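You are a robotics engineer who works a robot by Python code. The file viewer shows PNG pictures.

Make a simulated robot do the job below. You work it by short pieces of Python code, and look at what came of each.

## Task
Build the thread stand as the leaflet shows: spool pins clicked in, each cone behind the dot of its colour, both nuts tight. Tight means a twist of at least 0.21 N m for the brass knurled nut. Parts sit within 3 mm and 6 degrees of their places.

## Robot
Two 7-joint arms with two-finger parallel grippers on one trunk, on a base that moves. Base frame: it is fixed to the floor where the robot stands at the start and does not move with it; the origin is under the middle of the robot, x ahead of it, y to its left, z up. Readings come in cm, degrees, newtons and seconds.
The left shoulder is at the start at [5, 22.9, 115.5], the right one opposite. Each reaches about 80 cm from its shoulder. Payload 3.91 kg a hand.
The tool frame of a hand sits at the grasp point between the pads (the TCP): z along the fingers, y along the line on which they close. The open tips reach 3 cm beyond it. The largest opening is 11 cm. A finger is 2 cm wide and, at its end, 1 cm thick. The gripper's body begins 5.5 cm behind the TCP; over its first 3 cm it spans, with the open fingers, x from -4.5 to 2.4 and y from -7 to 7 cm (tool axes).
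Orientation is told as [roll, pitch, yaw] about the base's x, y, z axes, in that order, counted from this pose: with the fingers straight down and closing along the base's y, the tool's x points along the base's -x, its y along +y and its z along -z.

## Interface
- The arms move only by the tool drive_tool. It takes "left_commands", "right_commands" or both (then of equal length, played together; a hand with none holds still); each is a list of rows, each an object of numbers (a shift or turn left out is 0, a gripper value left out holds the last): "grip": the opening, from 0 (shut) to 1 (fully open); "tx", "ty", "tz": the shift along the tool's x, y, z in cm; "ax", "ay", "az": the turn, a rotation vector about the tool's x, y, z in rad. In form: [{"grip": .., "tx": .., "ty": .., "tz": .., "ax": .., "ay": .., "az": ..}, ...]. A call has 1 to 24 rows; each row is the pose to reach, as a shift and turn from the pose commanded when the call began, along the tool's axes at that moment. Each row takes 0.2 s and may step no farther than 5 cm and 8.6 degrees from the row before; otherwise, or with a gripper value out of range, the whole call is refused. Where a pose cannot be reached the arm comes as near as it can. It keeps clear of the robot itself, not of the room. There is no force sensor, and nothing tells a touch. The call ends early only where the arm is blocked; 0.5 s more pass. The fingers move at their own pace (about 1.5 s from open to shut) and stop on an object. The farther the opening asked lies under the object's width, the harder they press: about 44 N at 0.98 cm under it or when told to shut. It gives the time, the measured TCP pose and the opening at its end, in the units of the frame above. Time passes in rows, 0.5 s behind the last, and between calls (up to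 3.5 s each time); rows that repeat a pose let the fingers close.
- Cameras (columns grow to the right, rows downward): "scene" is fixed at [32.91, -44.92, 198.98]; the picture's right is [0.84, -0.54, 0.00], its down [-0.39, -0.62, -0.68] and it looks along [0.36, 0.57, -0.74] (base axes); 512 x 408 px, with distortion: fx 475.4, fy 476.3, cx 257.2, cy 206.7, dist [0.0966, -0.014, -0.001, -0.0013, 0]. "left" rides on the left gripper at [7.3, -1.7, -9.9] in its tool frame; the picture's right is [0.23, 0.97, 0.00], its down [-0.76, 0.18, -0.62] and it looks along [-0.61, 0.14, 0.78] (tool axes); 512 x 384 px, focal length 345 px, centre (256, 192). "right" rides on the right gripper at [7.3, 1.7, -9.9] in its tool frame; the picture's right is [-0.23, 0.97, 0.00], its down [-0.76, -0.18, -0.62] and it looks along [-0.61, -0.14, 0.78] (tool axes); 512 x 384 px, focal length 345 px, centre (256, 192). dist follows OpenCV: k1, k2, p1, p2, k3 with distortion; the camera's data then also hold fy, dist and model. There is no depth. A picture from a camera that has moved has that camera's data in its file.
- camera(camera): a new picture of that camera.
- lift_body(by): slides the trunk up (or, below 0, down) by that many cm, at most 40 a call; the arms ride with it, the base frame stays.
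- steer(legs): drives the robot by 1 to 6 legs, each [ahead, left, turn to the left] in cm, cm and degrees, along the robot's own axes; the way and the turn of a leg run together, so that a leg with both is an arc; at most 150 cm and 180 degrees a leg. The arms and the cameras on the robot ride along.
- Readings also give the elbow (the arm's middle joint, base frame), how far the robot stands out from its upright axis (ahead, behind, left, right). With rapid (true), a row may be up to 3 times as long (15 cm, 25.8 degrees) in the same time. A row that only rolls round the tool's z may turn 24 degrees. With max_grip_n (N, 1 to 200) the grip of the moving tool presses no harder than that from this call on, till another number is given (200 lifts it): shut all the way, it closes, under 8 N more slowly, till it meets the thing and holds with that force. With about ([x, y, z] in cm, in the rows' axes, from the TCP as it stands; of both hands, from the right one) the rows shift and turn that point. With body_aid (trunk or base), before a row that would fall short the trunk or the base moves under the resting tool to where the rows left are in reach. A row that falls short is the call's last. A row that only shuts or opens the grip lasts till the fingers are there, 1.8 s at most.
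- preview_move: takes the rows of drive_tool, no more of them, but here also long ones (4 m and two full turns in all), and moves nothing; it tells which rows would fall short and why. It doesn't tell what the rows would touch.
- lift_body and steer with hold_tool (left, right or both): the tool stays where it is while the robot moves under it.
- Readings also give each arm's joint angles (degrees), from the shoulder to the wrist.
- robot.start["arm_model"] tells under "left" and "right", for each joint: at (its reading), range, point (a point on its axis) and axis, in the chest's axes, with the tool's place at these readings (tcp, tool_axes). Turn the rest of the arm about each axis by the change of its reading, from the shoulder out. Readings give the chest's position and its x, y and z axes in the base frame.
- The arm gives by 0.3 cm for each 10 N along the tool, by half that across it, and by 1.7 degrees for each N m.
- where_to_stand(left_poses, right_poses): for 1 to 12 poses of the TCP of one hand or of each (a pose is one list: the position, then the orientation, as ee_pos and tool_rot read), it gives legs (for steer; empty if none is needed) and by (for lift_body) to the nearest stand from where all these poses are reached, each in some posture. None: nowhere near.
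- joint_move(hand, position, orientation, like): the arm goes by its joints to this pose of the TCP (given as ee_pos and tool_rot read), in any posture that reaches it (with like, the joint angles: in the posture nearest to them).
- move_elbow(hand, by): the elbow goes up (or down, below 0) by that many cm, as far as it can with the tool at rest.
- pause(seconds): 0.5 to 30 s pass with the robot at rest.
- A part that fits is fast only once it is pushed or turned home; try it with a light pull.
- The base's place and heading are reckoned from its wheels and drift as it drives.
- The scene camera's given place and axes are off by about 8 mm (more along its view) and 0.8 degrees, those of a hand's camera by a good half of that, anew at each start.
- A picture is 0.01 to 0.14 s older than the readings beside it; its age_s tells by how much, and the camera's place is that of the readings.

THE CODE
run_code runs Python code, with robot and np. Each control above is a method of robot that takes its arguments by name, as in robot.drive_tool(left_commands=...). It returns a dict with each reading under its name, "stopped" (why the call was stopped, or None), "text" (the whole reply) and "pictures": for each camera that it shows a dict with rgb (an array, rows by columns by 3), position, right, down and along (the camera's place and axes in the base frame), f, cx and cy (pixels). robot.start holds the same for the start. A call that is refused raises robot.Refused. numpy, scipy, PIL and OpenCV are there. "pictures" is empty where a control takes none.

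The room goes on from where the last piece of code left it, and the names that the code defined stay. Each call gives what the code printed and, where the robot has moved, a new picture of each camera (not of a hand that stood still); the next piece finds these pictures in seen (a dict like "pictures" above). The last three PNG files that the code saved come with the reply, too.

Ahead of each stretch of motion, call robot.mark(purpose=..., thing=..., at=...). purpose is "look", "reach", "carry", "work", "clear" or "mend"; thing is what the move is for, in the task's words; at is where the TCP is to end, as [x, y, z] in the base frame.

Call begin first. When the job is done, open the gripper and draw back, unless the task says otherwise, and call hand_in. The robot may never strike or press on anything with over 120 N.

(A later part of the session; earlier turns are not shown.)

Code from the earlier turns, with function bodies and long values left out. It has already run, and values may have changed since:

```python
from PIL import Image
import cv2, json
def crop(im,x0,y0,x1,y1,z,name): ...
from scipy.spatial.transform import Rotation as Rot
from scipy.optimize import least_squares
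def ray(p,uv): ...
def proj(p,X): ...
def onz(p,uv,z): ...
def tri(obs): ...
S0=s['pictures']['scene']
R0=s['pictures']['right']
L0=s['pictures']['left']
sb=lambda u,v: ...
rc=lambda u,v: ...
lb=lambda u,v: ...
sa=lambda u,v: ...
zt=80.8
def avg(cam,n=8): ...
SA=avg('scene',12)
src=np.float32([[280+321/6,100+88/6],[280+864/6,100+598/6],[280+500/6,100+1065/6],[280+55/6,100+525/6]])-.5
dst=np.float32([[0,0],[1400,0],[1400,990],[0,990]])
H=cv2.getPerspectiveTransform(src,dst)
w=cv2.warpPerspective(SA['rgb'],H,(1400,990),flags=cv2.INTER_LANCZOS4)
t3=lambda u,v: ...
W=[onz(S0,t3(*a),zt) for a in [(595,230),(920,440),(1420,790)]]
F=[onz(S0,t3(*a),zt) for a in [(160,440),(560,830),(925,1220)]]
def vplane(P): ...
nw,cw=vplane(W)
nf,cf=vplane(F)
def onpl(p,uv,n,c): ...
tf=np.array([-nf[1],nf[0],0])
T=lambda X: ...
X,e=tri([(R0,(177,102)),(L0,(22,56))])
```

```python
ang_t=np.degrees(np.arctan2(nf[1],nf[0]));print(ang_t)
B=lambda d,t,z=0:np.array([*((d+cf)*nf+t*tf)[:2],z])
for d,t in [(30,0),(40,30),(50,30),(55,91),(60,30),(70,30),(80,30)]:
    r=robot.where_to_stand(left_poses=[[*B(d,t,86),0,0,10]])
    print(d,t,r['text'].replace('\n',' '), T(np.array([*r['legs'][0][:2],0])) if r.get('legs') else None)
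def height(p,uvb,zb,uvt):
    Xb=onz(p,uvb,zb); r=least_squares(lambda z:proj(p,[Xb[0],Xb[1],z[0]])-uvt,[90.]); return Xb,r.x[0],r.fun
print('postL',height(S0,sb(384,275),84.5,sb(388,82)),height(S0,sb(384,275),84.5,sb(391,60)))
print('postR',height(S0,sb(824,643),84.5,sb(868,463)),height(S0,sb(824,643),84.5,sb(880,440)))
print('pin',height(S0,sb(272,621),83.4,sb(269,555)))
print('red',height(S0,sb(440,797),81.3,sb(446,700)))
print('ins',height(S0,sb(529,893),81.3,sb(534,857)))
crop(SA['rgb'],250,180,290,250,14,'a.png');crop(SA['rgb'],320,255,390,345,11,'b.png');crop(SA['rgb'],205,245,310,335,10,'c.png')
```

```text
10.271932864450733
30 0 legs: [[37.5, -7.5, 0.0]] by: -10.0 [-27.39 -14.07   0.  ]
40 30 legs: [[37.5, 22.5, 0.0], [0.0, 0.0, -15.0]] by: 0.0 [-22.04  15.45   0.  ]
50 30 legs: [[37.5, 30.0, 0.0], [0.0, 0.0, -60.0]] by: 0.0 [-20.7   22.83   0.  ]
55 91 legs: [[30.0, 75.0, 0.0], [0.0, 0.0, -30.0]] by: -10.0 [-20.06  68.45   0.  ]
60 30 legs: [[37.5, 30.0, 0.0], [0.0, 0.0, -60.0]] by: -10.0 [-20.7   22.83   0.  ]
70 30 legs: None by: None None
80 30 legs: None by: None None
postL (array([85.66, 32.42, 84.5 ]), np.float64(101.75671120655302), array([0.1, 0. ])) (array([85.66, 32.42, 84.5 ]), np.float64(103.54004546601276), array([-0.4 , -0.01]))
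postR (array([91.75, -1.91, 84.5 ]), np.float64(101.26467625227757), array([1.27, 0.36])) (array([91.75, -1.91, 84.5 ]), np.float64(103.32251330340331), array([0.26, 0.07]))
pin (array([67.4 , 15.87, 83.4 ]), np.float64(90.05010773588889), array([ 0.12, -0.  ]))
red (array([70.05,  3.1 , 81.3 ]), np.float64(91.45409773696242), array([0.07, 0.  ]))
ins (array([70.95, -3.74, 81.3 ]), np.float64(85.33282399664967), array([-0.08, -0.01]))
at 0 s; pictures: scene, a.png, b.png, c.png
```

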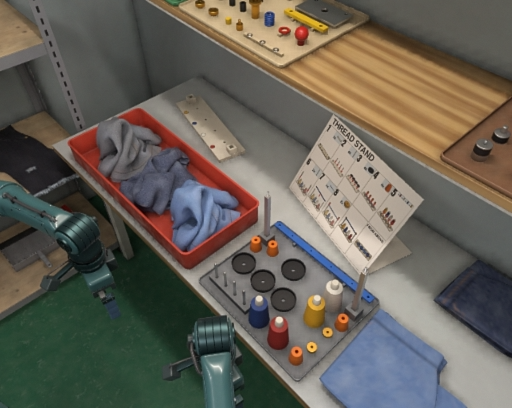

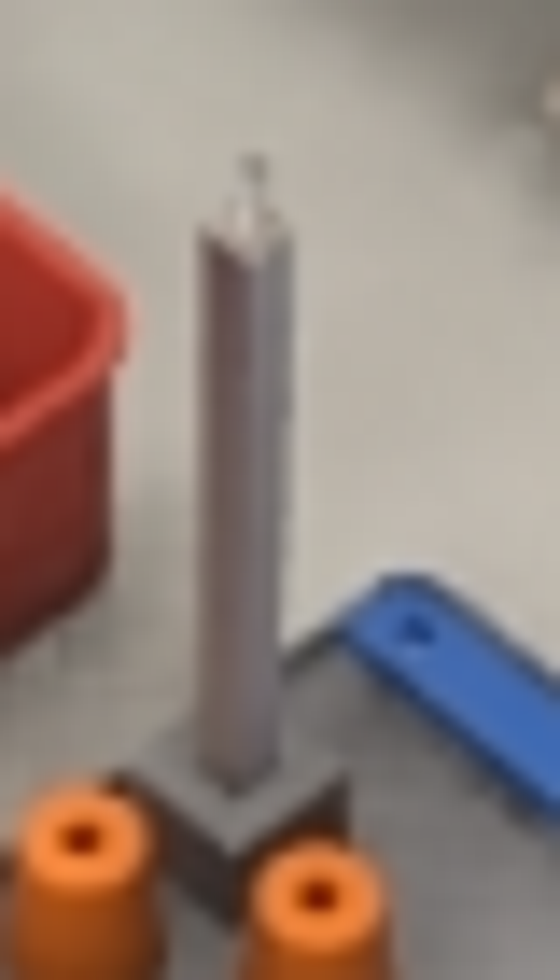

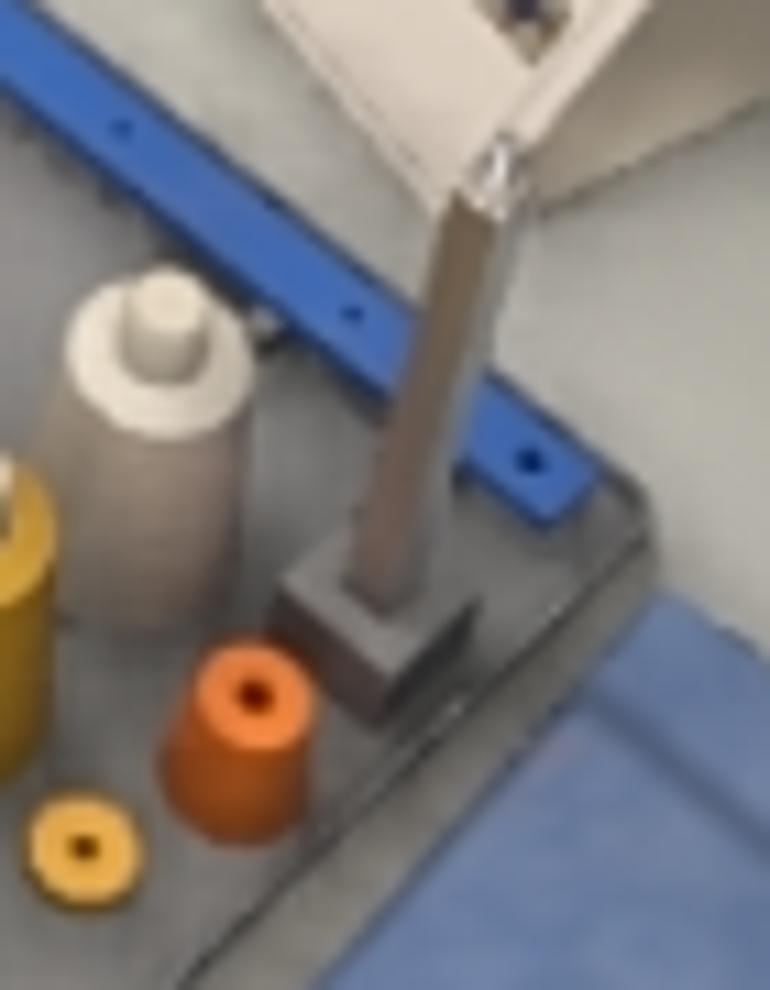

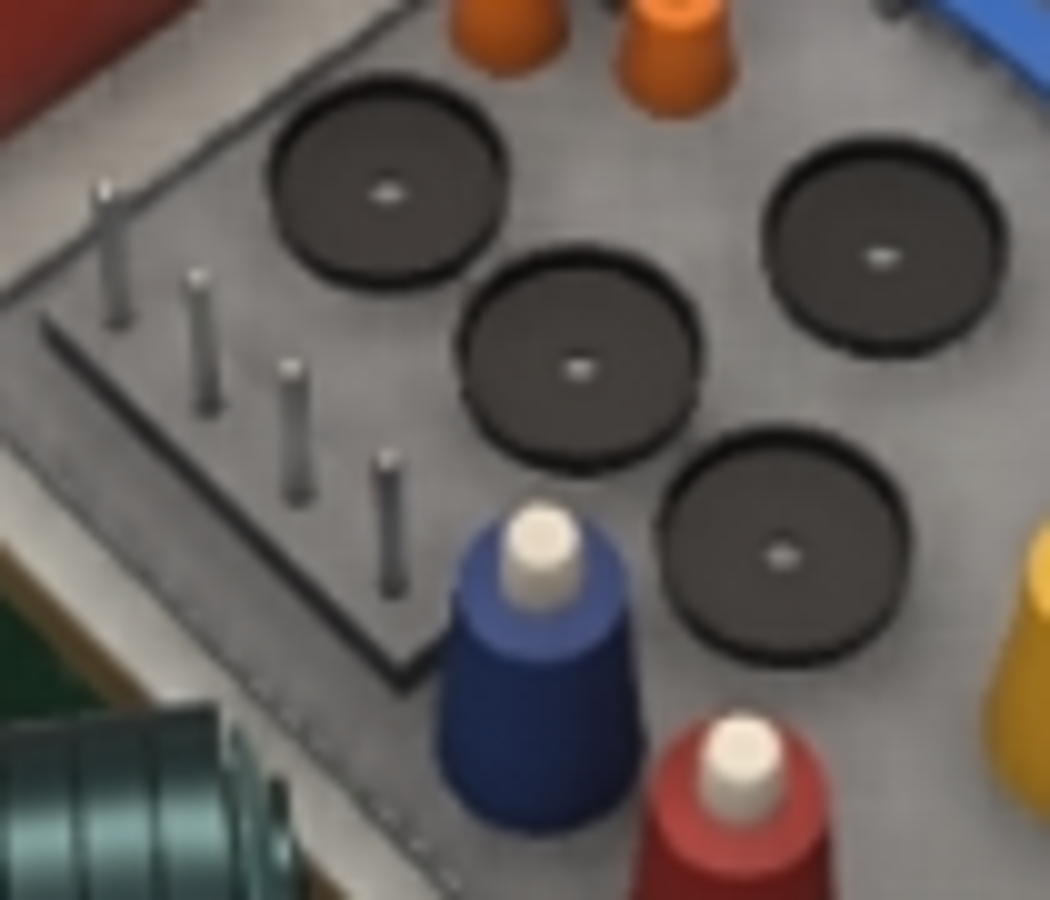

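```python
AM=robot.start['arm_model']
R0m=np.diag([-1.,1,-1])
def Rt(rpy): return Rot.from_euler('xyz',rpy,degrees=True).as_matrix()@R0m
def rpy_of(R): return Rot.from_matrix(R@R0m.T).as_euler('xyz',degrees=True)
def fk(hand,q):
    m=AM[hand];P=np.array(m['point']);A=np.array(m['axis']);A=A/np.linalg.norm(A,axis=1)[:,None]
    R=np.eye(3);t=np.zeros(3);pts=[]
    for i in range(7):
        pts.append(R@P[i]+t)
        Ri=Rot.from_rotvec(A[i]*np.radians(q[i]-m['at'][i])).as_matrix()
        t=R@(P[i]-Ri@P[i])+t;R=R@Ri
    return R@np.array(m['tcp'])+t,R@np.array(m['tool_axes']).T,np.array(pts)
def ik(hand,p,R,q0,elz=None,w=0.002):
    rg=np.array(AM[hand]['range'])
    def f(q):
        a,b,pts=fk(hand,q)
        r=[a-p,Rot.from_matrix(b@R.T).as_rotvec()*30,w*(q-q0)]
        if elz is not None:r.append([0.05*(pts[3][2]-elz)])
        return np.concatenate(r)
    r=least_squares(f,np.clip(q0,rg[:,0]+2.1,rg[:,1]-2.1),bounds=(rg[:,0]+2,rg[:,1]-2))
    return r.x,np.linalg.norm(r.fun[:6])
Rz=lambda a:Rot.from_euler('z',a,degrees=True).as_matrix()
def test(stand,hd,zc,targets):
    c=B(*stand,zc);Rb=Rz(hd+ang_t);q=np.array(AM['left']['at'])
    for n,d,t,z,yaw in targets:
        p=Rb.T@(B(d,t,z)-c);R=Rb.T@Rt([0,0,yaw+ang_t])
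        q,e=ik('left',p,R,q,elz=5)
        el=T(Rb@fk('left',q)[2][3]+c)
        print(n,q.round(0),round(e,2),el.round(0))
tg=[('sock',46,55.6,86,0),('sockN',41,33,86,0),('pin1',7,15,91,-45),('pin4',7,3,91,-45),('hole y',41,63,91,45),('hole r',41,39,91,45),('dish1',16,15,84,0),('dish4',25,3,84,0),('hole y',41,63,85,90),('ins',22,-18,86,-60),('postR',27,-18,101,-90),('sockL',41,69,101,0),('nut',11,-18,84,-60),('nutL',41,69,107,60),('bar',34,-1,85,-90),('bar',41,51,107,-90)]
for hd,st in [(-60,(-22.5,24)),(-45,(-22.5,19))]:
    print(hd);test(st,hd,115.5,tg)
```

```text
-60
sock [  65.  114. -108.   66.  120.  -59.    2.] 0.0 [ 20.  55. 120.]
sockN [ 53. 108. -85.  99.  97. -59.  50.] 0.0 [ 23.  51. 120.]
pin1 [ 108.   57. -127.  142.   83.  -70.   97.] 4.42 [ 30.  28. 120.]
pin4 [ 104.   43. -118.  130.   87.  -70.  100.] 0.0 [ 29.  21. 121.]
hole y [  73.  129. -104.   70.  110.  -69.   40.] 0.0 [ 13.  59. 120.]
hole r [ 68. 118. -90. 100.  97. -69.  85.] 0.0 [ 18.  56. 120.]
dish1 [ 111.   73. -145.  137.   67.  -62.  127.] 0.01 [ 30.  37. 118.]
dish4 [ 109.   54. -140.  106.   92.  -54.  107.] 0.0 [ 30.  27. 120.]
hole y [  69.  122. -118.   66.  124.  -56.   80.] 0.0 [ 16.  57. 120.]
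ins [ 101.   14. -139.   60.  127.  -59.   30.] 0.0 [ 20.   8. 120.]
postR [ 102.   24. -107.   53.  106.  -87.   -3.] 0.0 [ 24.  12. 121.]
sockL [ 75. 130. -87.  54. 103. -88. -16.] 0.0 [ 13.  59. 120.]
nut [ 100.    8. -135.   71.  118.  -55.   50.] 0.0 [ 18.   6. 120.]
nutL [  75.  129.  -73.   50.   94. -100.   43.] 0.0 [ 13.  59. 121.]
bar [ 104.   50. -135.   83.  105.  -58.   -5.] 0.0 [ 30.  24. 119.]
bar [  77.  130.  -70.   87.   98. -100.  -70.] 0.0 [ 13.  59. 120.]
-45
sock [ 42.  97. -77.  58. 115. -64.   1.] 0.01 [ 19.  54. 117.]
sockN [ 40.  91. -59.  93.  90. -70.  47.] 0.01 [ 20.  52. 115.]
pin1 [ 105.   49. -122.  142.   83.  -71.   91.] 3.05 [ 28.  33. 120.]
pin4 [ 102.   32. -114.  127.   88.  -70.   93.] 0.0 [ 27.  23. 120.]
hole y [ 61. 110. -91.  63. 113. -70.  39.] 0.0 [ 13.  58. 120.]
hole r [ 38. 102. -58.  93.  99. -70.  83.] 0.0 [ 17.  55. 120.]
dish1 [ 108.   57. -141.  133.   72.  -58.  122.] 0.0 [ 27.  37. 120.]
dish4 [ 104.   39. -134.  101.   96.  -54.  101.] 0.0 [ 28.  27. 120.]
hole y [ 52. 104. -98.  59. 125. -58.  79.] 0.0 [ 16.  56. 119.]
ins [  99.   -2. -140.   53.  134.  -59.   23.] 0.01 [ 17.   8. 119.]
postR [ 102.    6. -109.   44.  111.  -87.  -10.] 0.0 [ 20.  11. 121.]
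sockL [ 62. 110. -74.  46. 104. -89. -18.] 0.0 [ 13.  58. 120.]
nut [ 100.   -6. -134.   67.  122.  -55.   44.] 0.0 [ 15.   7. 119.]
nutL [  61.  108.  -56.   41.   91. -101.   41.] 0.0 [ 14.  57. 120.]
bar [ 101.   33. -132.   76.  110.  -58.  -11.] 0.0 [ 27.  24. 119.]
bar [  67.  110.  -59.   81.   96. -101.  -72.] 0.0 [ 12.  58. 120.]
at 0 s; pictures: none, as the robot has not moved
```

```python
from scipy.spatial.transform import Slerp
st=dict(robot.start)
CMD={h:[np.array(st[h+'_ee_pos'],float),Rt(st[h+'_tool_rot'])] for h in('left','right')}
def meas(h='left',r=None):
    r=r or st; return np.array(r[h+'_ee_pos'],float),Rt(r[h+'_tool_rot'])
def plan(p0,R0,wps,v=4.6,w=8.0,rad=4.0,ease=True):
    # wps: list of (p,R); rounded corners, eased ends; turn spread by key poses
    P=[p0]+[np.asarray(a,float) for a,b in wps];Rs=[R0]+[b for a,b in wps]
    cost=[max(np.linalg.norm(P[i+1]-P[i])/v,np.degrees(Rot.from_matrix(Rs[i].T@Rs[i+1]).magnitude())/w,1e-4) for i in range(len(P)-1)]
    S=np.concatenate([[0],np.cumsum(cost)]);tot=S[-1];P=np.array(P)
    sl=Slerp(S,Rot.from_matrix(np.array(Rs)))
    lin=lambda s:np.array([np.interp(s,S,P[:,k]) for k in range(3)])
    def pos(s):
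        for i in range(1,len(S)-1):
            h=min(rad/v,cost[i-1]/2,cost[i]/2)
            if abs(s-S[i])<h:
                u=(s-S[i]+h)/(2*h);return (1-u)**2*lin(S[i]-h)+2*u*(1-u)*P[i]+u*u*lin(S[i]+h)
        return lin(s)
    n=int(np.ceil(tot+(1.6 if ease and tot>0.6 else 0)));n=max(n,1)
    wts=np.ones(n)
    if ease and n>=3:
        wts[0]=0.45;wts[-1]=0.3
        if n>=5:wts[-2]=0.7
    ss=np.cumsum(wts)/wts.sum()*tot
    return [(pos(s),sl(min(s,tot)).as_matrix()) for s in ss]
def rows_of(h,poses,grip=None):
    p0,R0=CMD[h];rows=[]
    for i,(p,R) in enumerate(poses):
        t=R0.T@(p-p0);a=Rot.from_matrix(R0.T@R).as_rotvec()
        r=dict(tx=t[0],ty=t[1],tz=t[2],ax=a[0],ay=a[1],az=a[2]);r={k:float(x) for k,x in r.items()}
        g=grip[i] if isinstance(grip,(list,np.ndarray)) else grip
        if g is not None:r['grip']=float(np.clip(g/11.0,0,1))
        rows.append(r)
    return rows
LOG=[]
def show(h='left'):
    p,R=meas(h);print(h,'t',st['time_s'],'pos',p,'rpy',st[h+'_tool_rot'],'w',st[h+'_gripper_width'],'dev',p-CMD[h][0],'q',np.round(st[h+'_joint angles']),'elbT',T(st[h+'_elbow']).round(0),'stop',st['stopped'])
def run(h,poses,grip=None,quiet=False,**kw):
    global st
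    for i in range(0,len(poses),24):
        ch=poses[i:i+24];g=grip[i:i+24] if isinstance(grip,(list,np.ndarray)) else grip
        r=robot.drive_tool(**{h+'_commands':rows_of(h,ch,g)},**kw);st=r;LOG.append(r)
        if r['stopped']:
            print('STOPPED',r['text']);CMD[h]=list(meas(h));return False
        CMD[h]=[ch[-1][0].copy(),ch[-1][1].copy()]
    if not quiet:show(h)
    return True
def go(h,wps,grip=None,v=4.6,w=8.0,rad=4.0,**kw):
    return run(h,plan(*CMD[h],wps,v=v,w=w,rad=rad),grip,**kw)
def prev(h,wps,**k):
    ps=plan(*CMD[h],wps,**k);print(len(ps),'rows')
    if len(ps)>24: ps=ps[1::2]+[ps[-1]]
    print(robot.preview_move(**{h+'_commands':rows_of(h,ps)})['text'])
for wp in [([48,-32,116],Rt([0,-62,35])),([50,-30,120],Rt([0,-62,25])),([52,-36,118],Rt([0,-62,20]))]:
    prev('right',[wp])
```

```text
11 rows
right hand would fall short: row 10, 11 (row 10: joint 7 at its end (1 is at the shoulder); short by 1.8 cm and 5.0 degrees; another posture of the arm reaches the last pose; with body_aid the robot looks for a place from which the rows are in reach)
10 rows
every row is in reach
10 rows
every row is in reach
at 0 s; pictures: scene
```

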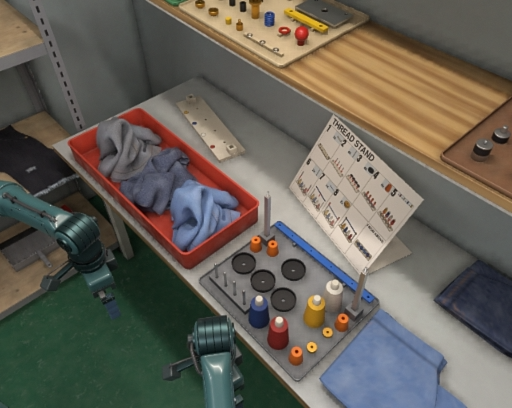

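```python
robot.mark(purpose='look',thing='leaflet and the shelf over the base plate',at=[50,-33,123])
go('right',[([50,-33,123],Rt([0,-62,23]))])
RA=avg('right',6)
crop(RA['rgb'],0,0,512,384,3,'a.png')
```

```text
right t 2.5 pos [ 50.13 -33.16 122.91] rpy [-0.1, -62.0, 22.8] w 10.99 dev [ 0.13 -0.16 -0.09] q [  90.   79.  -56.  111.  -90.   60. -167.] elbT [-60. -54. 116.] stop None
at 2 s; pictures: scene, right, a.png
```

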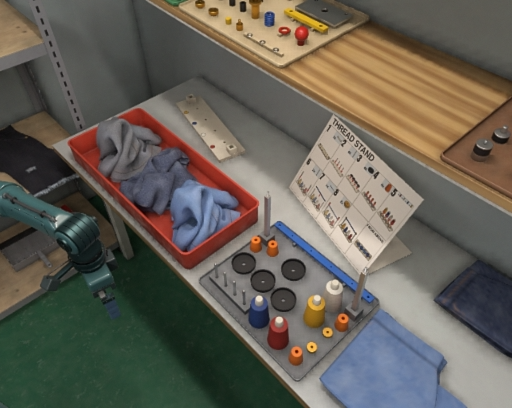

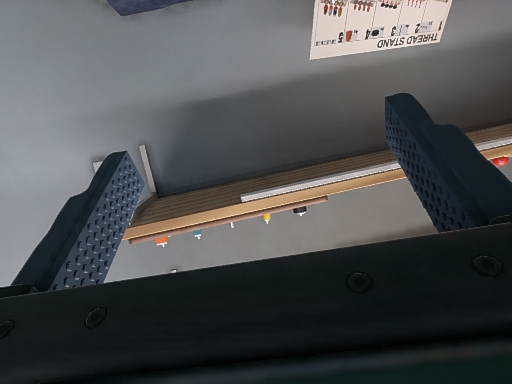

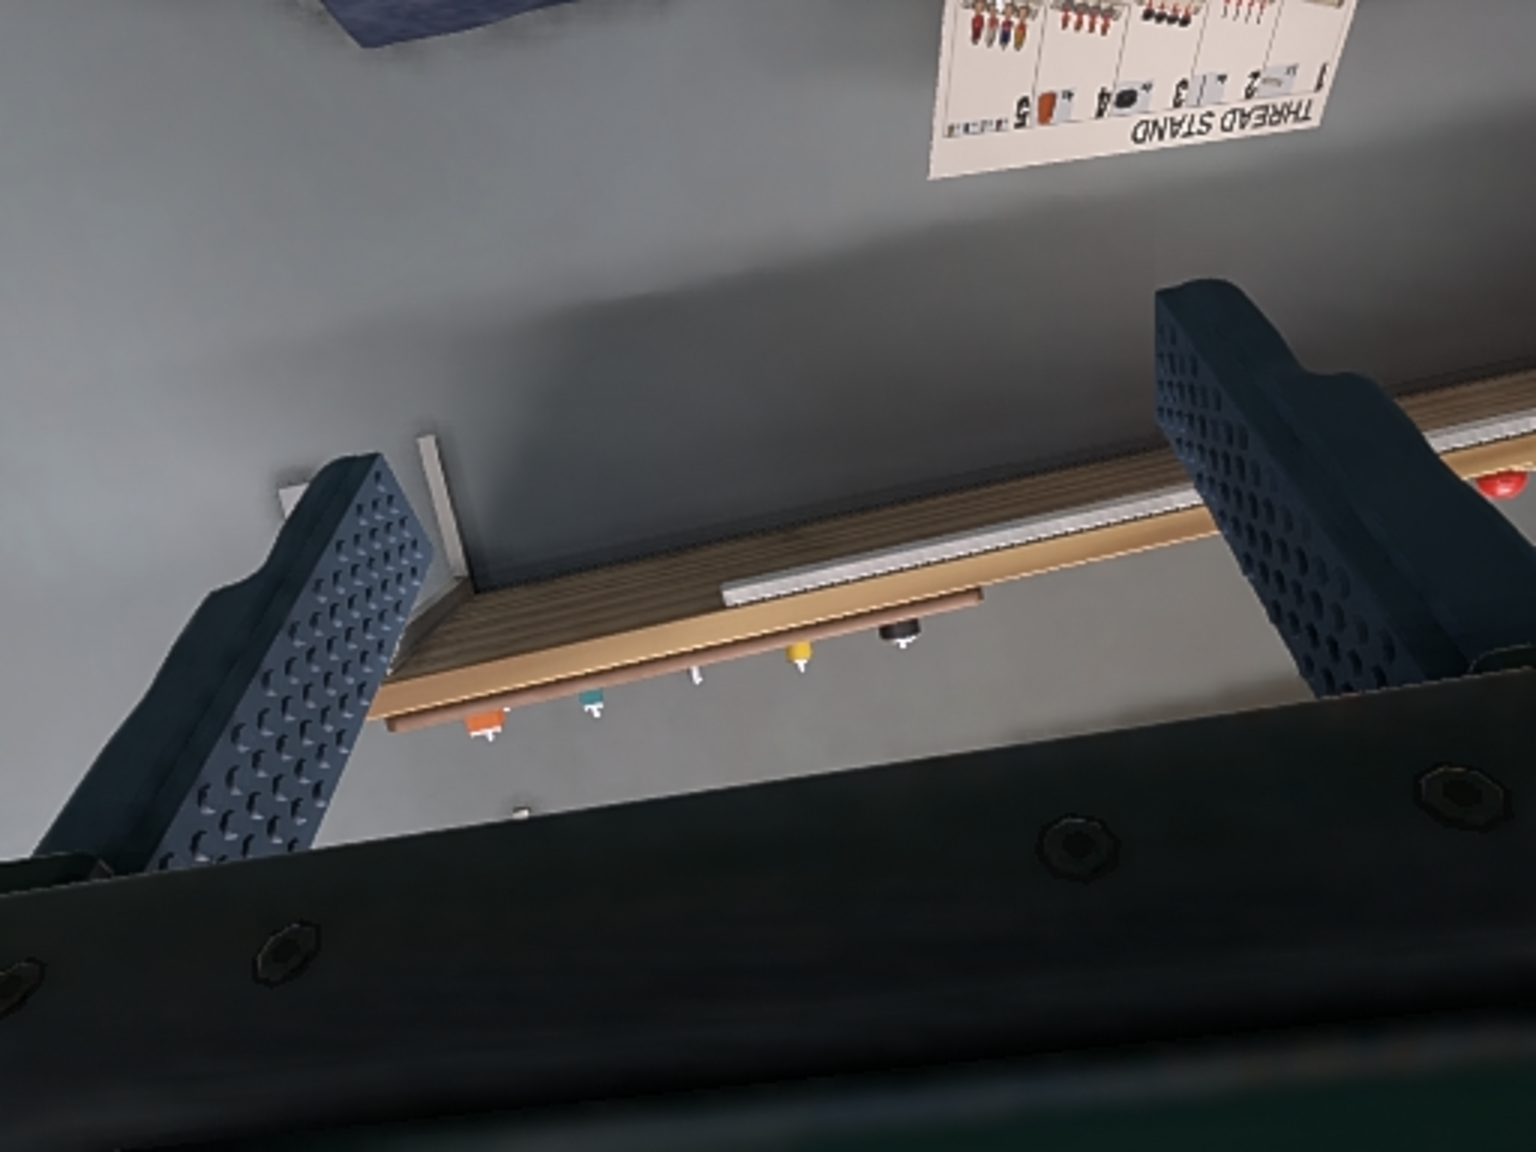

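```python
pairs=[((1000,341),(1319,126),'leafTL'),((1271,598),(929,179),'leafTR'),((905,98),(1502,478),'ball'),((1323,470),(984,601),'traycorner'),((1459,424),(903,645),'knob')]
for a,b,n in pairs:
    X,e=tri([(S0,t3(*a)),(RA,t3(*b))]);print(n,T(X),e)
def linepl(p,a,b):
    o,d1=ray(p,a);_,d2=ray(p,b);n=np.cross(d1,d2);return n,n@o
# strip lower edge (scene: outer edge of white strip), shelf top front edge
n,c=linepl(S0,t3(440,0),t3(1536,650))
for uv in [(725,592),(1190,492),(1500,425)]: print('strip low',T(onpl(RA,t3(*uv),n,c)))
for uv in [(500,668),(900,571),(1200,509)]: print('shelf low front',T(onpl(RA,t3(*uv),n,c)))
for uv in [(480,592),(1150,446)]: print('shelf back under',T(onpl(RA,t3(*uv),nw,cw)))
crop(SA['rgb'],130,0,330,130,7,'a.png')
crop(RA['rgb'],300,0,460,70,9,'b.png')
```

```text
leafTL [ 64.33  24.79 106.99] [array([1.64, 0.31]), array([ 2.09, -0.5 ])]
leafTR [ 53.28 -16.26 106.85] [array([2.12, 0.97]), array([ 2.38, -0.37])]
ball [ 46.84  25.25 139.9 ] [array([1.97, 0.19]), array([ 2.41, -0.2 ])]
traycorner [ 34.8  -23.16 137.38] [array([1.93, 0.78]), array([ 1.86, -0.16])]
knob [ 40.51 -27.95 140.66] [array([2.51, 1.1 ]), array([ 2.12, -0.19])]
strip low [ 34.95 -40.46 132.91]
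strip low [ 34.95  -8.16 133.13]
strip low [ 34.97  14.69 133.27]
shelf low front [ 33.34 -55.42 134.26]
shelf low front [ 33.94 -28.98 133.9 ]
shelf low front [ 33.77  -8.24 134.2 ]
shelf back under [ 66.75 -62.09 133.45]
shelf back under [ 67.85   5.22 133.6 ]
at 2 s; pictures: a.png, b.png
```

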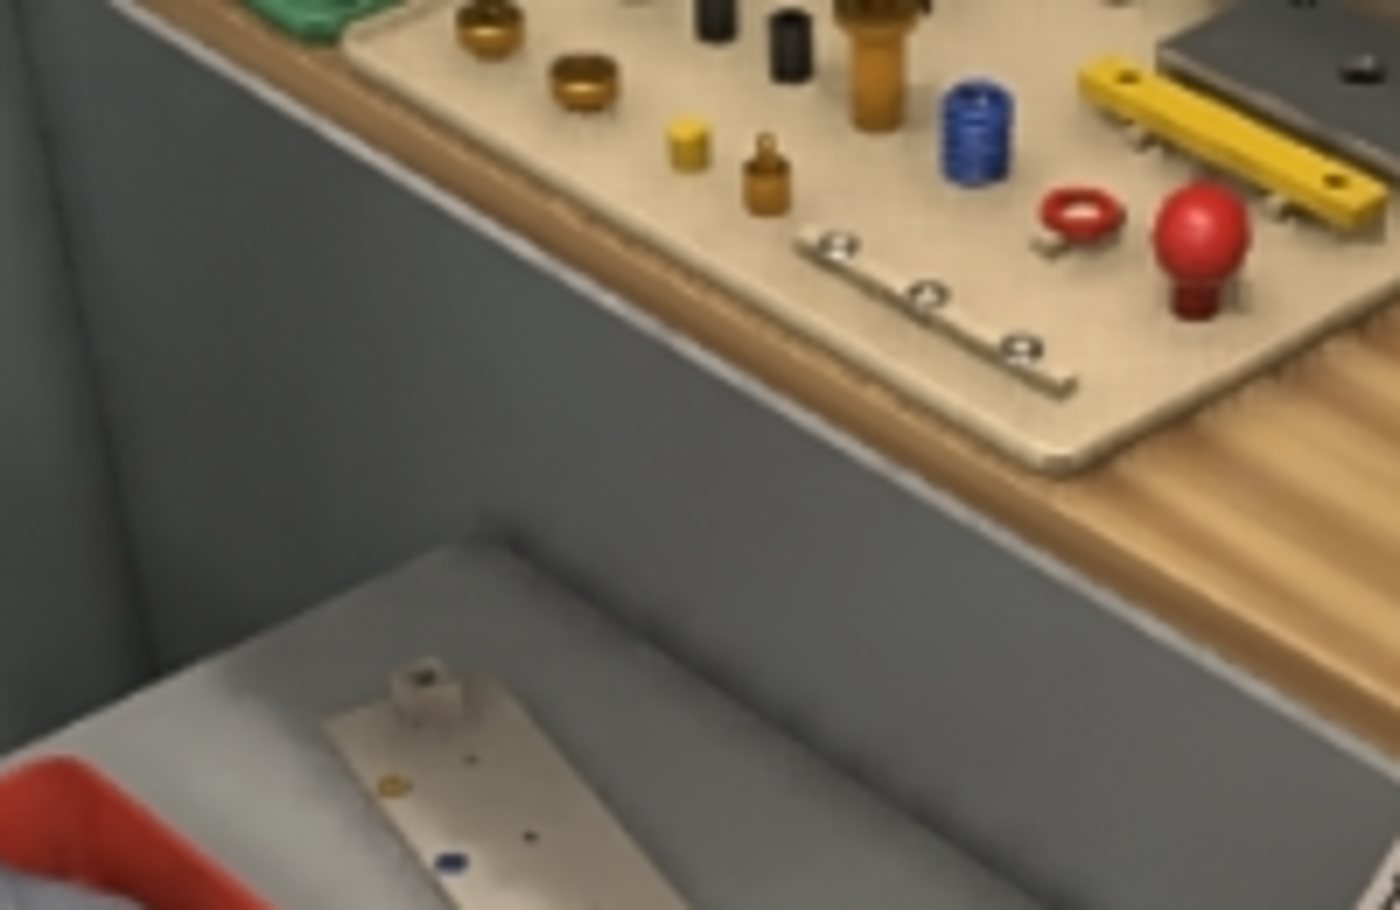

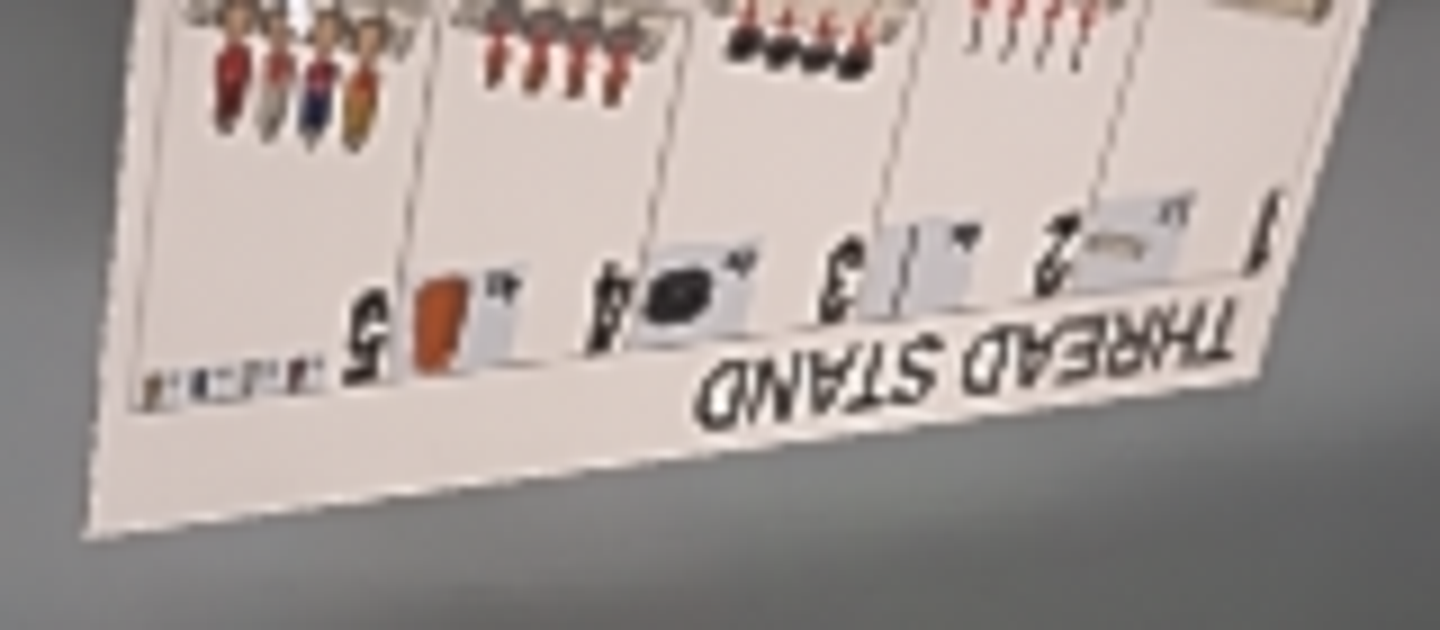

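```python
def resync():
    for h in('left','right'):CMD[h]=list(meas(h))
def drive_to(d,t,hd):
    global st
    x,y,h=st['robot x, y, heading'];G=B(d,t);th=np.radians(hd+ang_t-h)
    D=(Rz(-h)@(G-[x,y,0]))[:2]
    V=np.eye(2) if abs(th)<1e-4 else np.array([[np.sin(th),-(1-np.cos(th))],[1-np.cos(th),np.sin(th)]])/th
    a=np.linalg.solve(V,D);print('leg',a,np.degrees(th))
    st=robot.steer(legs=[[float(a[0]),float(a[1]),float(np.degrees(th))]]);resync();print(st['text'])
    print('T',T(np.array([*st['robot x, y, heading'][:2],0])))
robot.mark(purpose='reach',thing='base plate',at=[float(x) for x in B(17.4,15.2,109.8)])
drive_to(-22.5,29,-50)
```

```text
leg [20.74 46.2 ] -39.82806713554927
time_s: 7.2
left_ee_pos: [75.49, 28.52, 109.96]
left_tool_rot: [-0.1, 0.0, -39.8]
left_gripper_width: 11.03
left_joint angles: [119.4, 55.8, -96.4, 120.4, 113.4, -97.2, 65.3]
left_elbow: [81.56, 57.58, 124.43]
right_ee_pos: [51.5, -22.15, 122.89]
right_tool_rot: [0.0, -61.7, -17.1]
right_gripper_width: 10.99
right_joint angles: [89.6, 78.7, -56.6, 111.0, -90.3, 60.1, -167.0]
right_elbow: [10.05, -13.61, 116.19]
trunk travel left (down, up): [-37.2, 13.1]
robot x, y, heading: [34.4, 35.25, -39.9]
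stands out: [55.4, 29.5, 53.5, 59.5]
chest position: [34.37, 35.24, 115.18]
chest axes: [[0.7674, -0.6412, 0.0001], [0.6412, 0.7674, 0.0002], [-0.0002, -0.0001, 1.0]]
T [-22.82  28.55   0.  ]
at 7 s; pictures: scene, right, left
```

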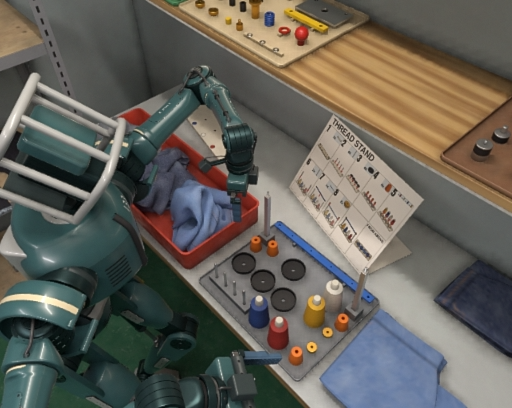

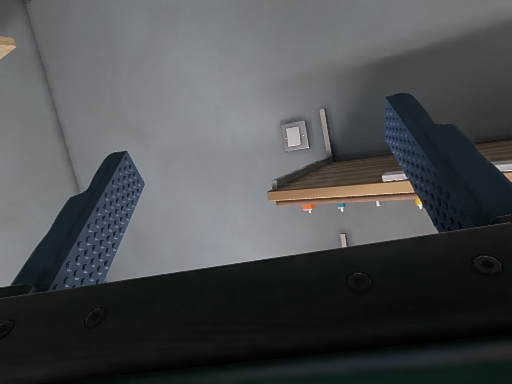

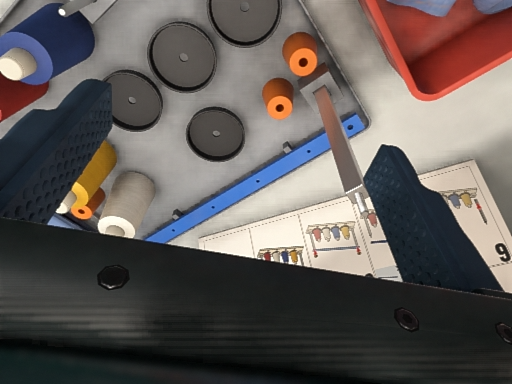

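```python
VIEWS={}
def snap(name,n=6):
    p=avg('left',n);p['tcp'],p['R']=meas('left');p['w']=st['left_gripper_width'];p['q']=np.array(st['left_joint angles']);p['cmd']=[CMD['left'][0].copy(),CMD['left'][1].copy()];VIEWS[name]=p;return p
L1=snap('v1')
crop(L1['rgb'],0,0,512,300,3,'a.png')
Image.fromarray(L1['rgb'][150:295,190:512][::-1,::-1]).resize((322*5,145*5),Image.LANCZOS).save('b.png')
print(L1['R'].T@(L1['position']-L1['tcp']),L1['R'].T@L1['right'],L1['R'].T@L1['down'],L1['R'].T@L1['along'])
print(L1['position'],L1['tcp'])
```

```text
[ 7.36 -1.52 -9.88] [ 0.23  0.97 -0.  ] [-0.76  0.18 -0.62] [-0.61  0.14  0.78]
[ 68.87  32.08 119.84] [ 75.49  28.52 109.96]
at 7 s; pictures: a.png, b.png
```

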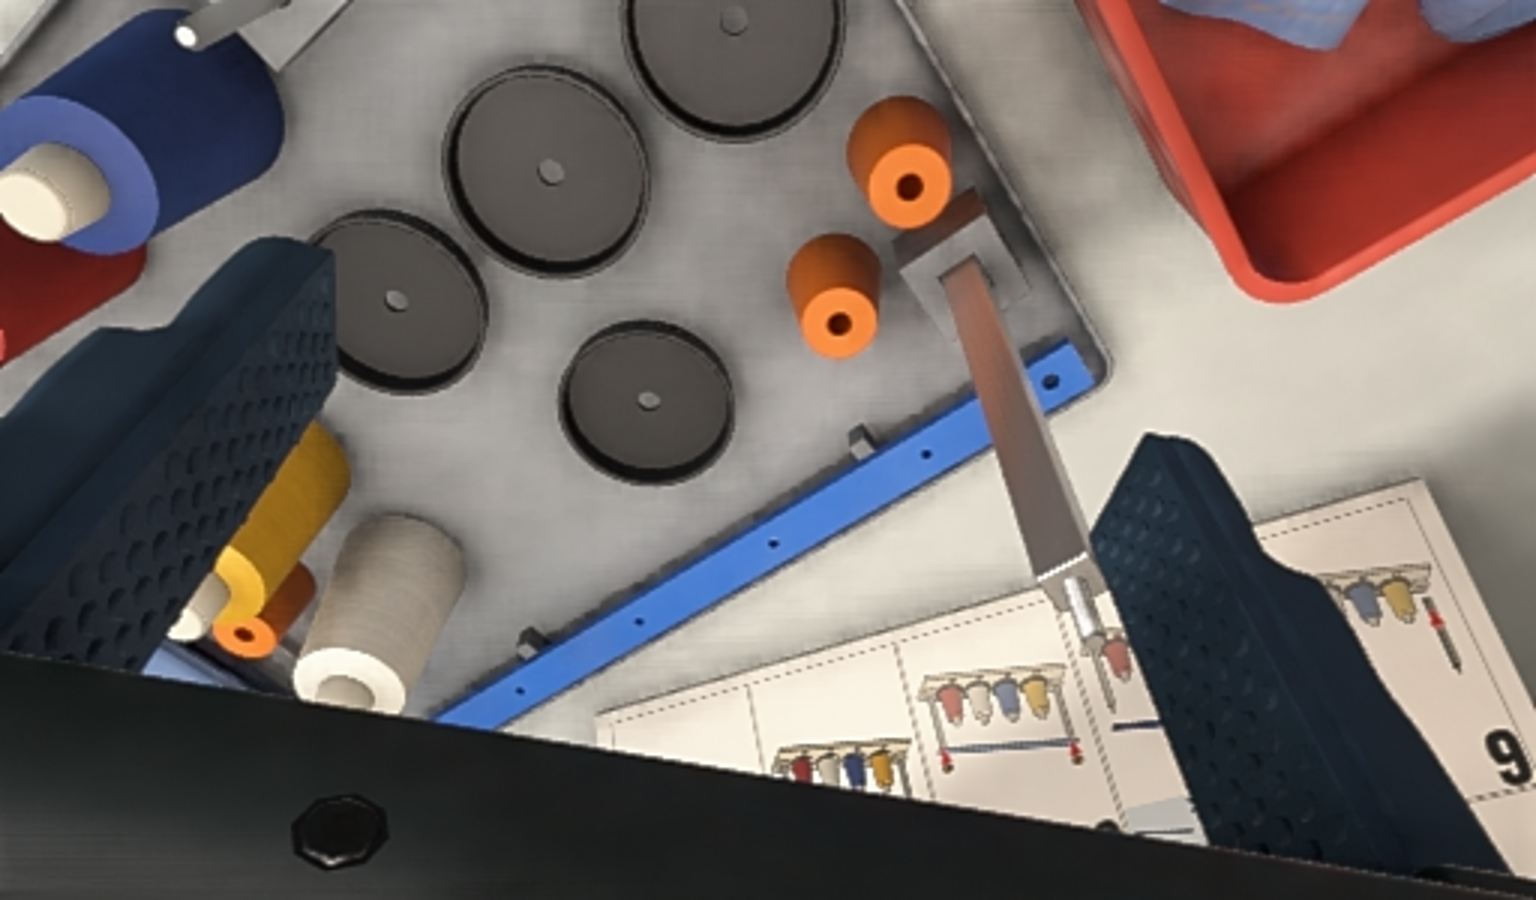

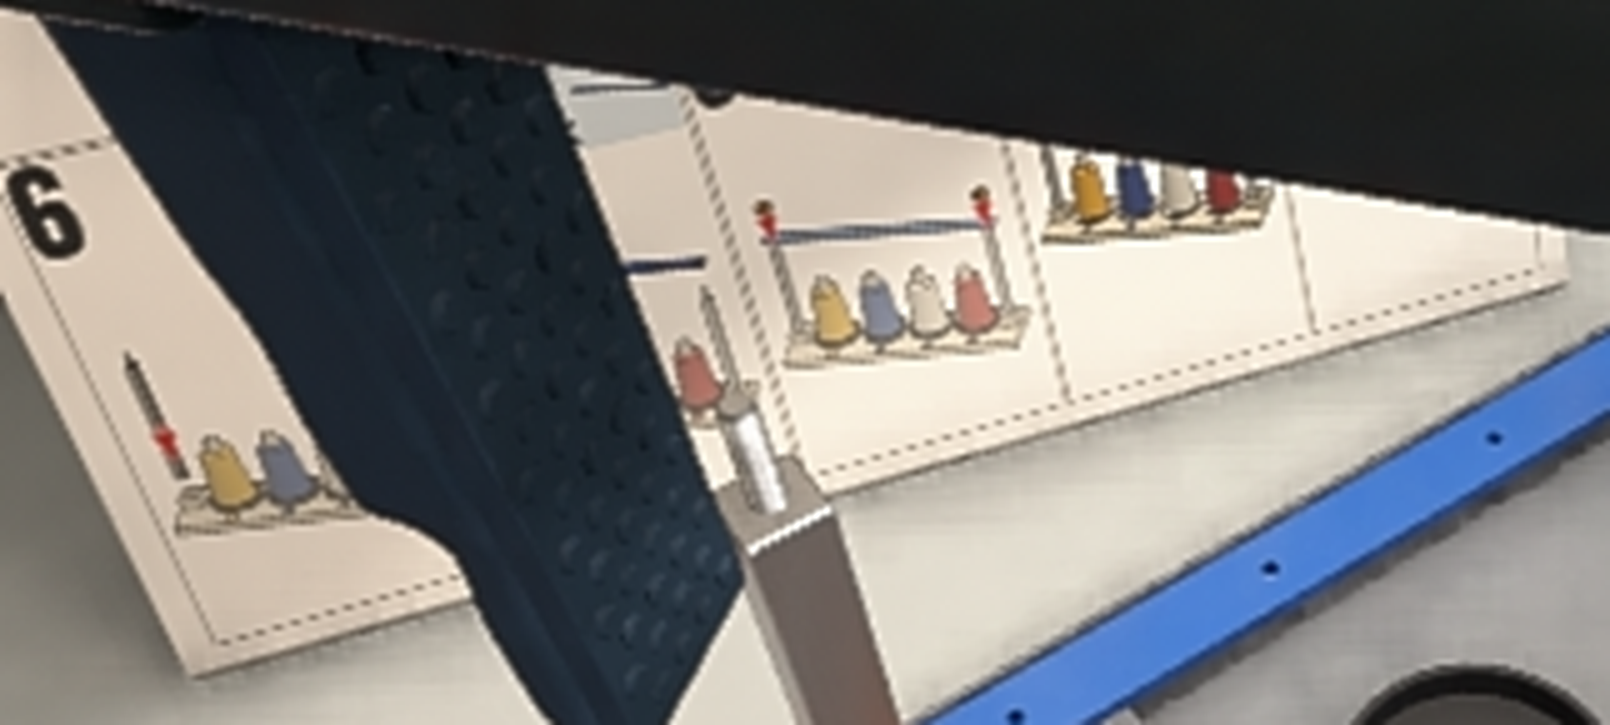

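```python
obs={'dish1':(sb(269,422),t3(734,19)),'dish2':(sb(365,509),t3(551,172)),'dish3':(sb(466,602),t3(396,300)),'dish4':(sb(517,453),t3(649,401)),
'ins1':(sb(329,299),t3(910,186)),'ins2':(sb(414,319),t3(840,323)),'ins3':(sb(765,692),t3(245,635)),'barL':(sb(447,226),t3(1051,381)),
'b1':(sb(512,278),t3(926,454)),'b2':(sb(605,353),t3(773,543)),'b3':(sb(705,433),t3(639,622)),'b4':(sb(810,517),t3(520,690)),
'stud':((250+253/14,180+165/14),t3(1092,645)),'pin4':((205+388/10,245+460/10),t3(185,34)),'blue':((205+542/10,245+535/10),t3(32,205)),
'leafBL':(t3(866,562),t3(1422,480)),'bincorner':(t3(774,606),t3(1268,298))}
for n,(a,b) in obs.items():
    X,e=tri([(S0,a),(L1,b)]);print(n,T(X),e)
```

```text
dish1 [15.36 14.27 82.5 ] [array([-0.16,  0.09]), array([0.11, 0.57])]
dish2 [15.4   6.02 82.25] [array([-0.42,  0.23]), array([0.44, 1.29])]
dish3 [15.37 -2.26 82.05] [array([-0.63,  0.39]), array([0.76, 1.69])]
dish4 [24.56  2.74 82.24] [array([-0.7,  0.6]), array([0.91, 1.97])]
ins1 [22.02 16.32 86.59] [array([-0.46,  0.32]), array([0.48, 1.7 ])]
ins2 [24.74 11.85 86.33] [array([-0.69,  0.6 ]), array([0.99, 2.4 ])]
ins3 [ 21.55 -18.23  85.33] [array([-0.89,  0.83]), array([1.22, 2.04])]
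barL [32.25 16.59 84.72] [array([-0.7 ,  0.87]), array([1.44, 2.6 ])]
b1 [32.4  11.02 84.41] [array([-0.77,  0.96]), array([1.51, 2.66])]
b2 [32.49  3.28 84.13] [array([-0.86,  1.07]), array([1.56, 2.69])]
b3 [32.62 -4.56 83.85] [array([-0.95,  1.18]), array([1.58, 2.67])]
b4 [ 32.64 -12.37  83.67] [array([-1.14,  1.41]), array([1.75, 2.94])]
stud [ 26.44  15.99 104.13] [array([-0.42,  1.09]), array([3.5 , 3.85])]
pin4 [ 6.11  3.65 90.04] [array([-0.24,  0.1 ]), array([0.42, 0.92])]
blue [ 6.48 -1.92 92.46] [array([-0.42,  0.2 ]), array([0.83, 1.47])]
leafBL [47.25 27.14 83.12] [array([-0.47,  1.78]), array([4.11, 3.15])]
bincorner [29.21 23.32 92.15] [array([-0.89,  1.22]), array([2.79, 4.52])]
at 7 s; pictures: none, as the robot has not moved
```

```python
Y=lambda yaw:Rt([0,0,yaw+ang_t])
def mark(pu,th,p): robot.mark(purpose=pu,thing=th,at=[round(float(x),1) for x in p])
wp=[(B(22,33,107),Y(5)),(B(45,54,97),Y(75))]
prev('left',wp)
```

```text
18 rows
every row is in reach
at 7 s; pictures: scene
```

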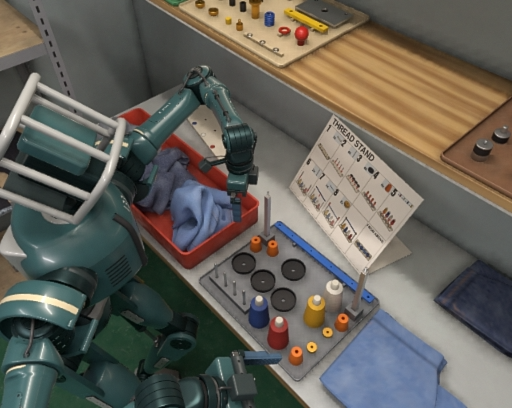

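```python
mark('reach','base plate',wp[-1][0])
go('left',wp,grip=7.0)
L2=snap('v2');crop(L2['rgb'],0,0,512,300,3,'a.png')
print(L2['R'].T@(L2['position']-L2['tcp']))
```

```text
left t 11.2 pos [96.65 72.52 97.05] rpy [0.1, 0.1, 85.2] w 6.98 dev [0.06 0.14 0.05] q [ 94. 107. -90.  80.  88. -93.  98.] elbT [ 17.  64. 114.] stop None
[ 7.29 -1.72 -9.95]
at 11 s; pictures: scene, left, a.png
```

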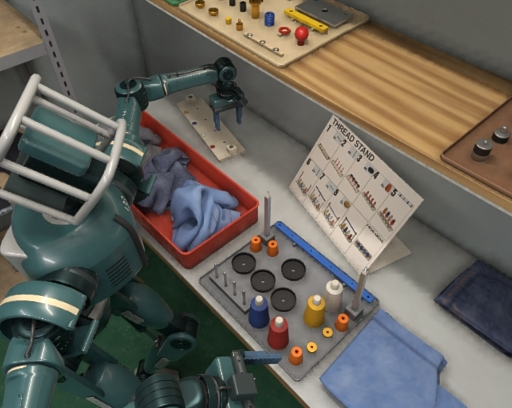

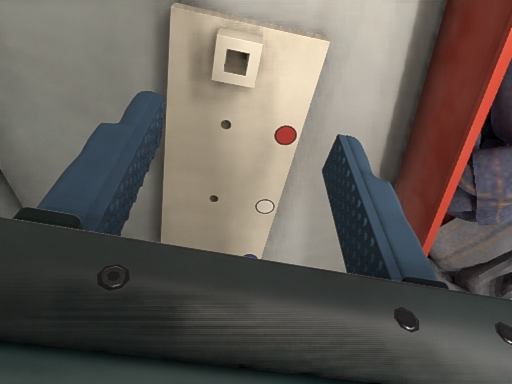

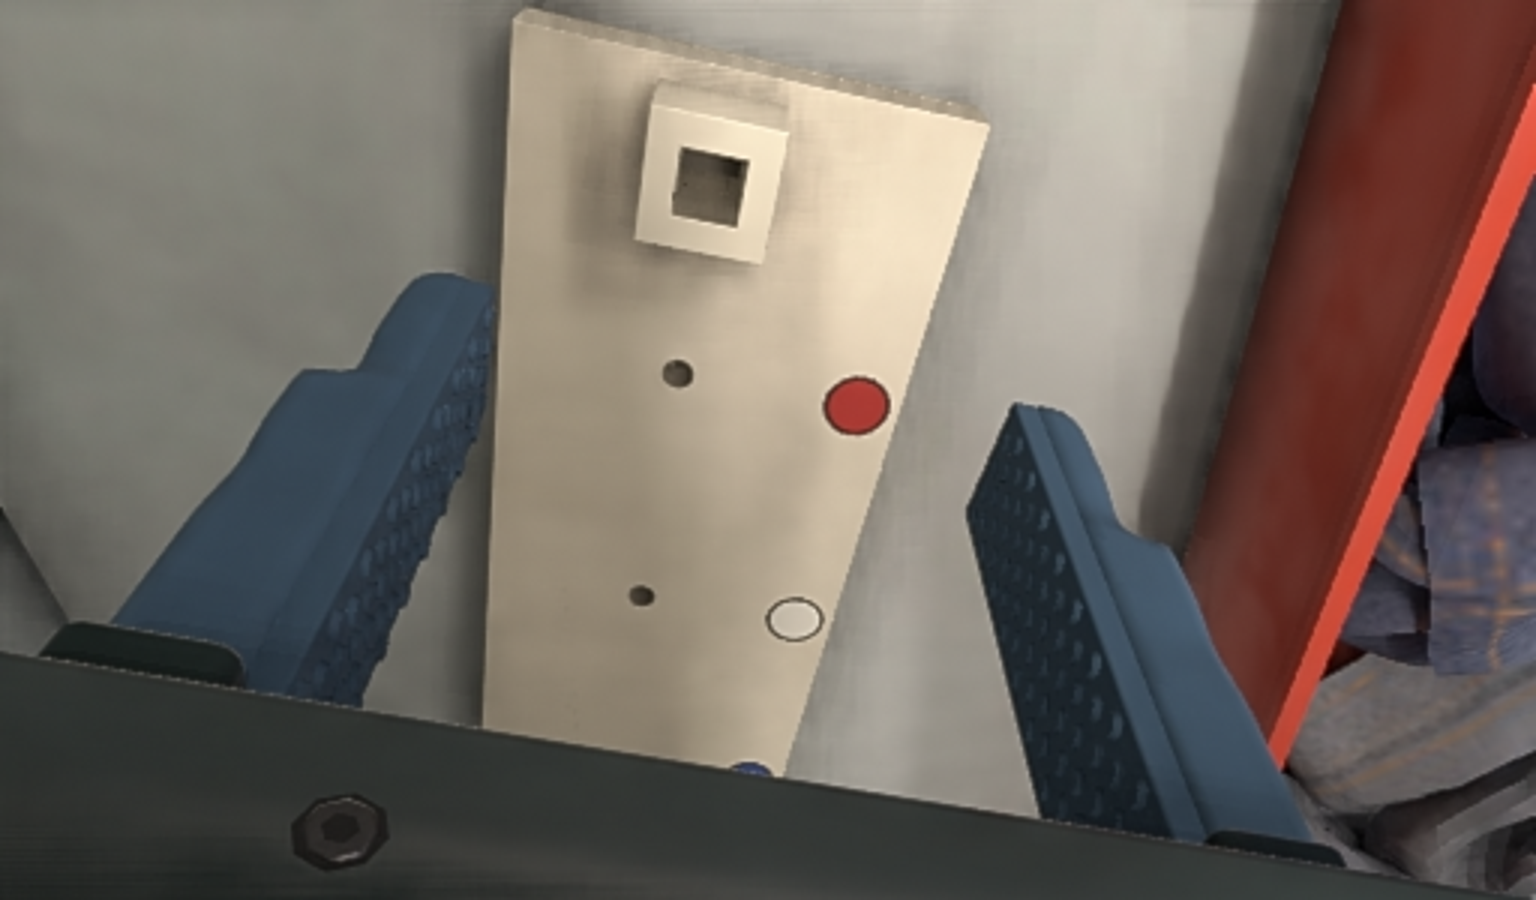

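```python
from scipy.ndimage import map_coordinates, gaussian_filter
# nominal mount
MP=np.array([7.3,-1.7,-9.9])
Ms=[np.stack([v['R'].T@v[k] for k in('right','down','along')],1) for v in (L1,L2)]
print(Ms[0].round(4),Ms[1].round(4))
np.set_printoptions(precision=3,suppress=True,linewidth=160)
MR=Rot.from_matrix(np.array(Ms)).mean().as_matrix();print(MR)
def zoom(p,pts,half=20,z=8,name='a.png',cols=5,marks=True):
    ims=[]
    for (u,v) in pts:
        M=np.float32([[z,0,-(u-half)*z+z/2-.5],[0,z,-(v-half)*z+z/2-.5]])
        c=cv2.warpAffine(p['rgb'],M,(2*half*z,2*half*z),flags=cv2.INTER_CUBIC).copy()
        if marks:
            m=half*z
            for dx,dy in((1,0),(-1,0),(0,1),(0,-1)):cv2.line(c,(m+dx*5,m+dy*5),(m+dx*14,m+dy*14),(0,255,0),1)
        ims.append(c)
    while len(ims)%cols and len(ims)>cols:ims.append(ims[0]*0)
    Image.fromarray(np.vstack([np.hstack(ims[i:i+cols]) for i in range(0,len(ims),cols)])).save(name)
def samp(img,P):
    P=np.asarray(P);return np.stack([map_coordinates(img[...,c],[P[...,1]-.5,P[...,0]-.5],order=1,mode='nearest') for c in range(3)],-1)
def edges(p,P,N,rng=3.,pol=0,sig=0.6):
    if '_g' not in p:p['_g']=gaussian_filter(p['rgb'].astype(float),(sig,sig,0))
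    s=np.arange(-rng-.5,rng+.51,.25);Q=P[:,None]+s[None,:,None]*N[:,None];I=samp(p['_g'],Q)
    D=I[:,4:]-I[:,:-4];sc=s[2:-2]
    G=np.linalg.norm(D,axis=-1) if pol==0 else pol*D.sum(-1)/1.73
    k=G.argmax(1);off=np.zeros(len(P));g=G.max(1)
    for i in range(len(P)):
        a,b=max(0,k[i]-5),min(len(sc),k[i]+6);w=np.clip(G[i,a:b]-0.6*g[i],0,None)
        off[i]=(w*sc[a:b]).sum()/max(w.sum(),1e-9)
    g=np.where((k==0)|(k==len(sc)-1),0,g)
    return P+off[:,None]*N,g
def blob(p,c,r,pol=0,rng=None):
    c=np.array(c,float);th=np.linspace(0,2*np.pi,40,endpoint=False);N=np.stack([np.cos(th),np.sin(th)],1)
    P=c+r*N;rng=rng or max(1.5,0.35*r)
    for it in range(3):
        E,g=edges(p,P,N,rng if it==0 else min(rng,2.),pol);ok=g>0.15*np.median(g)
        A=np.stack([np.ones(40),np.cos(th),np.sin(th),np.cos(2*th),np.sin(2*th)],1);rr=np.linalg.norm(E-c,axis=1)
        k=least_squares(lambda k:(A@k-rr)[ok],[r,0,0,0,0],loss='soft_l1',f_scale=.2).x
        c=c+k[1:3];r=k[0];P=c+(k[0]+A[:,3:]@k[3:])[:,None]*N
    return c,r
def fline(p,a,b,rng=2.5,pol=0,m=0.12):
    a=np.array(a,float);b=np.array(b,float);d=(b-a)/np.linalg.norm(b-a);n=np.array([-d[1],d[0]])
    u=np.linspace(m,1-m,max(8,int(np.linalg.norm(b-a))));P=a+u[:,None]*(b-a)
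    E,g=edges(p,P,np.tile(n,(len(u),1)),rng,pol);ok=g>0
    k=least_squares(lambda k:(k[0]+k[1]*u-(E-P)@n)[ok],[0,0],loss='soft_l1',f_scale=.2).x
    return np.cross([*(a+k[0]*n),1],[*(b+(k[0]+k[1])*n),1])
def quad(p,C,rng=2.5,pol=0):
    Ls=[fline(p,C[i],C[(i+1)%4],rng,pol) for i in range(4)]
    X=[np.cross(Ls[i-1],Ls[i]) for i in range(4)];return np.array([x[:2]/x[2] for x in X])
def qcen(Q):
    h=lambda a:np.array([*a,1]);x=np.cross(np.cross(h(Q[0]),h(Q[2])),np.cross(h(Q[1]),h(Q[3])));return x[:2]/x[2]
zoom(L2,[t3(1013,405),t3(967,512),t3(495,290),t3(492,400)],name='a.png')
zoom(L1,[t3(1145,433),t3(1091,540),t3(333,250),t3(336,375)],name='b.png')
zoom(L2,[t3(711,185)],half=40,z=12,name='c.png')
```

```text
[[ 0.23 -0.76 -0.61]
 [ 0.97  0.18  0.14]
 [-0.   -0.62  0.78]] [[ 0.23 -0.76 -0.61]
 [ 0.97  0.18  0.14]
 [ 0.   -0.62  0.78]]
[[ 0.227 -0.761 -0.608]
 [ 0.974  0.177  0.142]
 [-0.    -0.624  0.781]]
at 11 s; pictures: a.png, b.png, c.png
```

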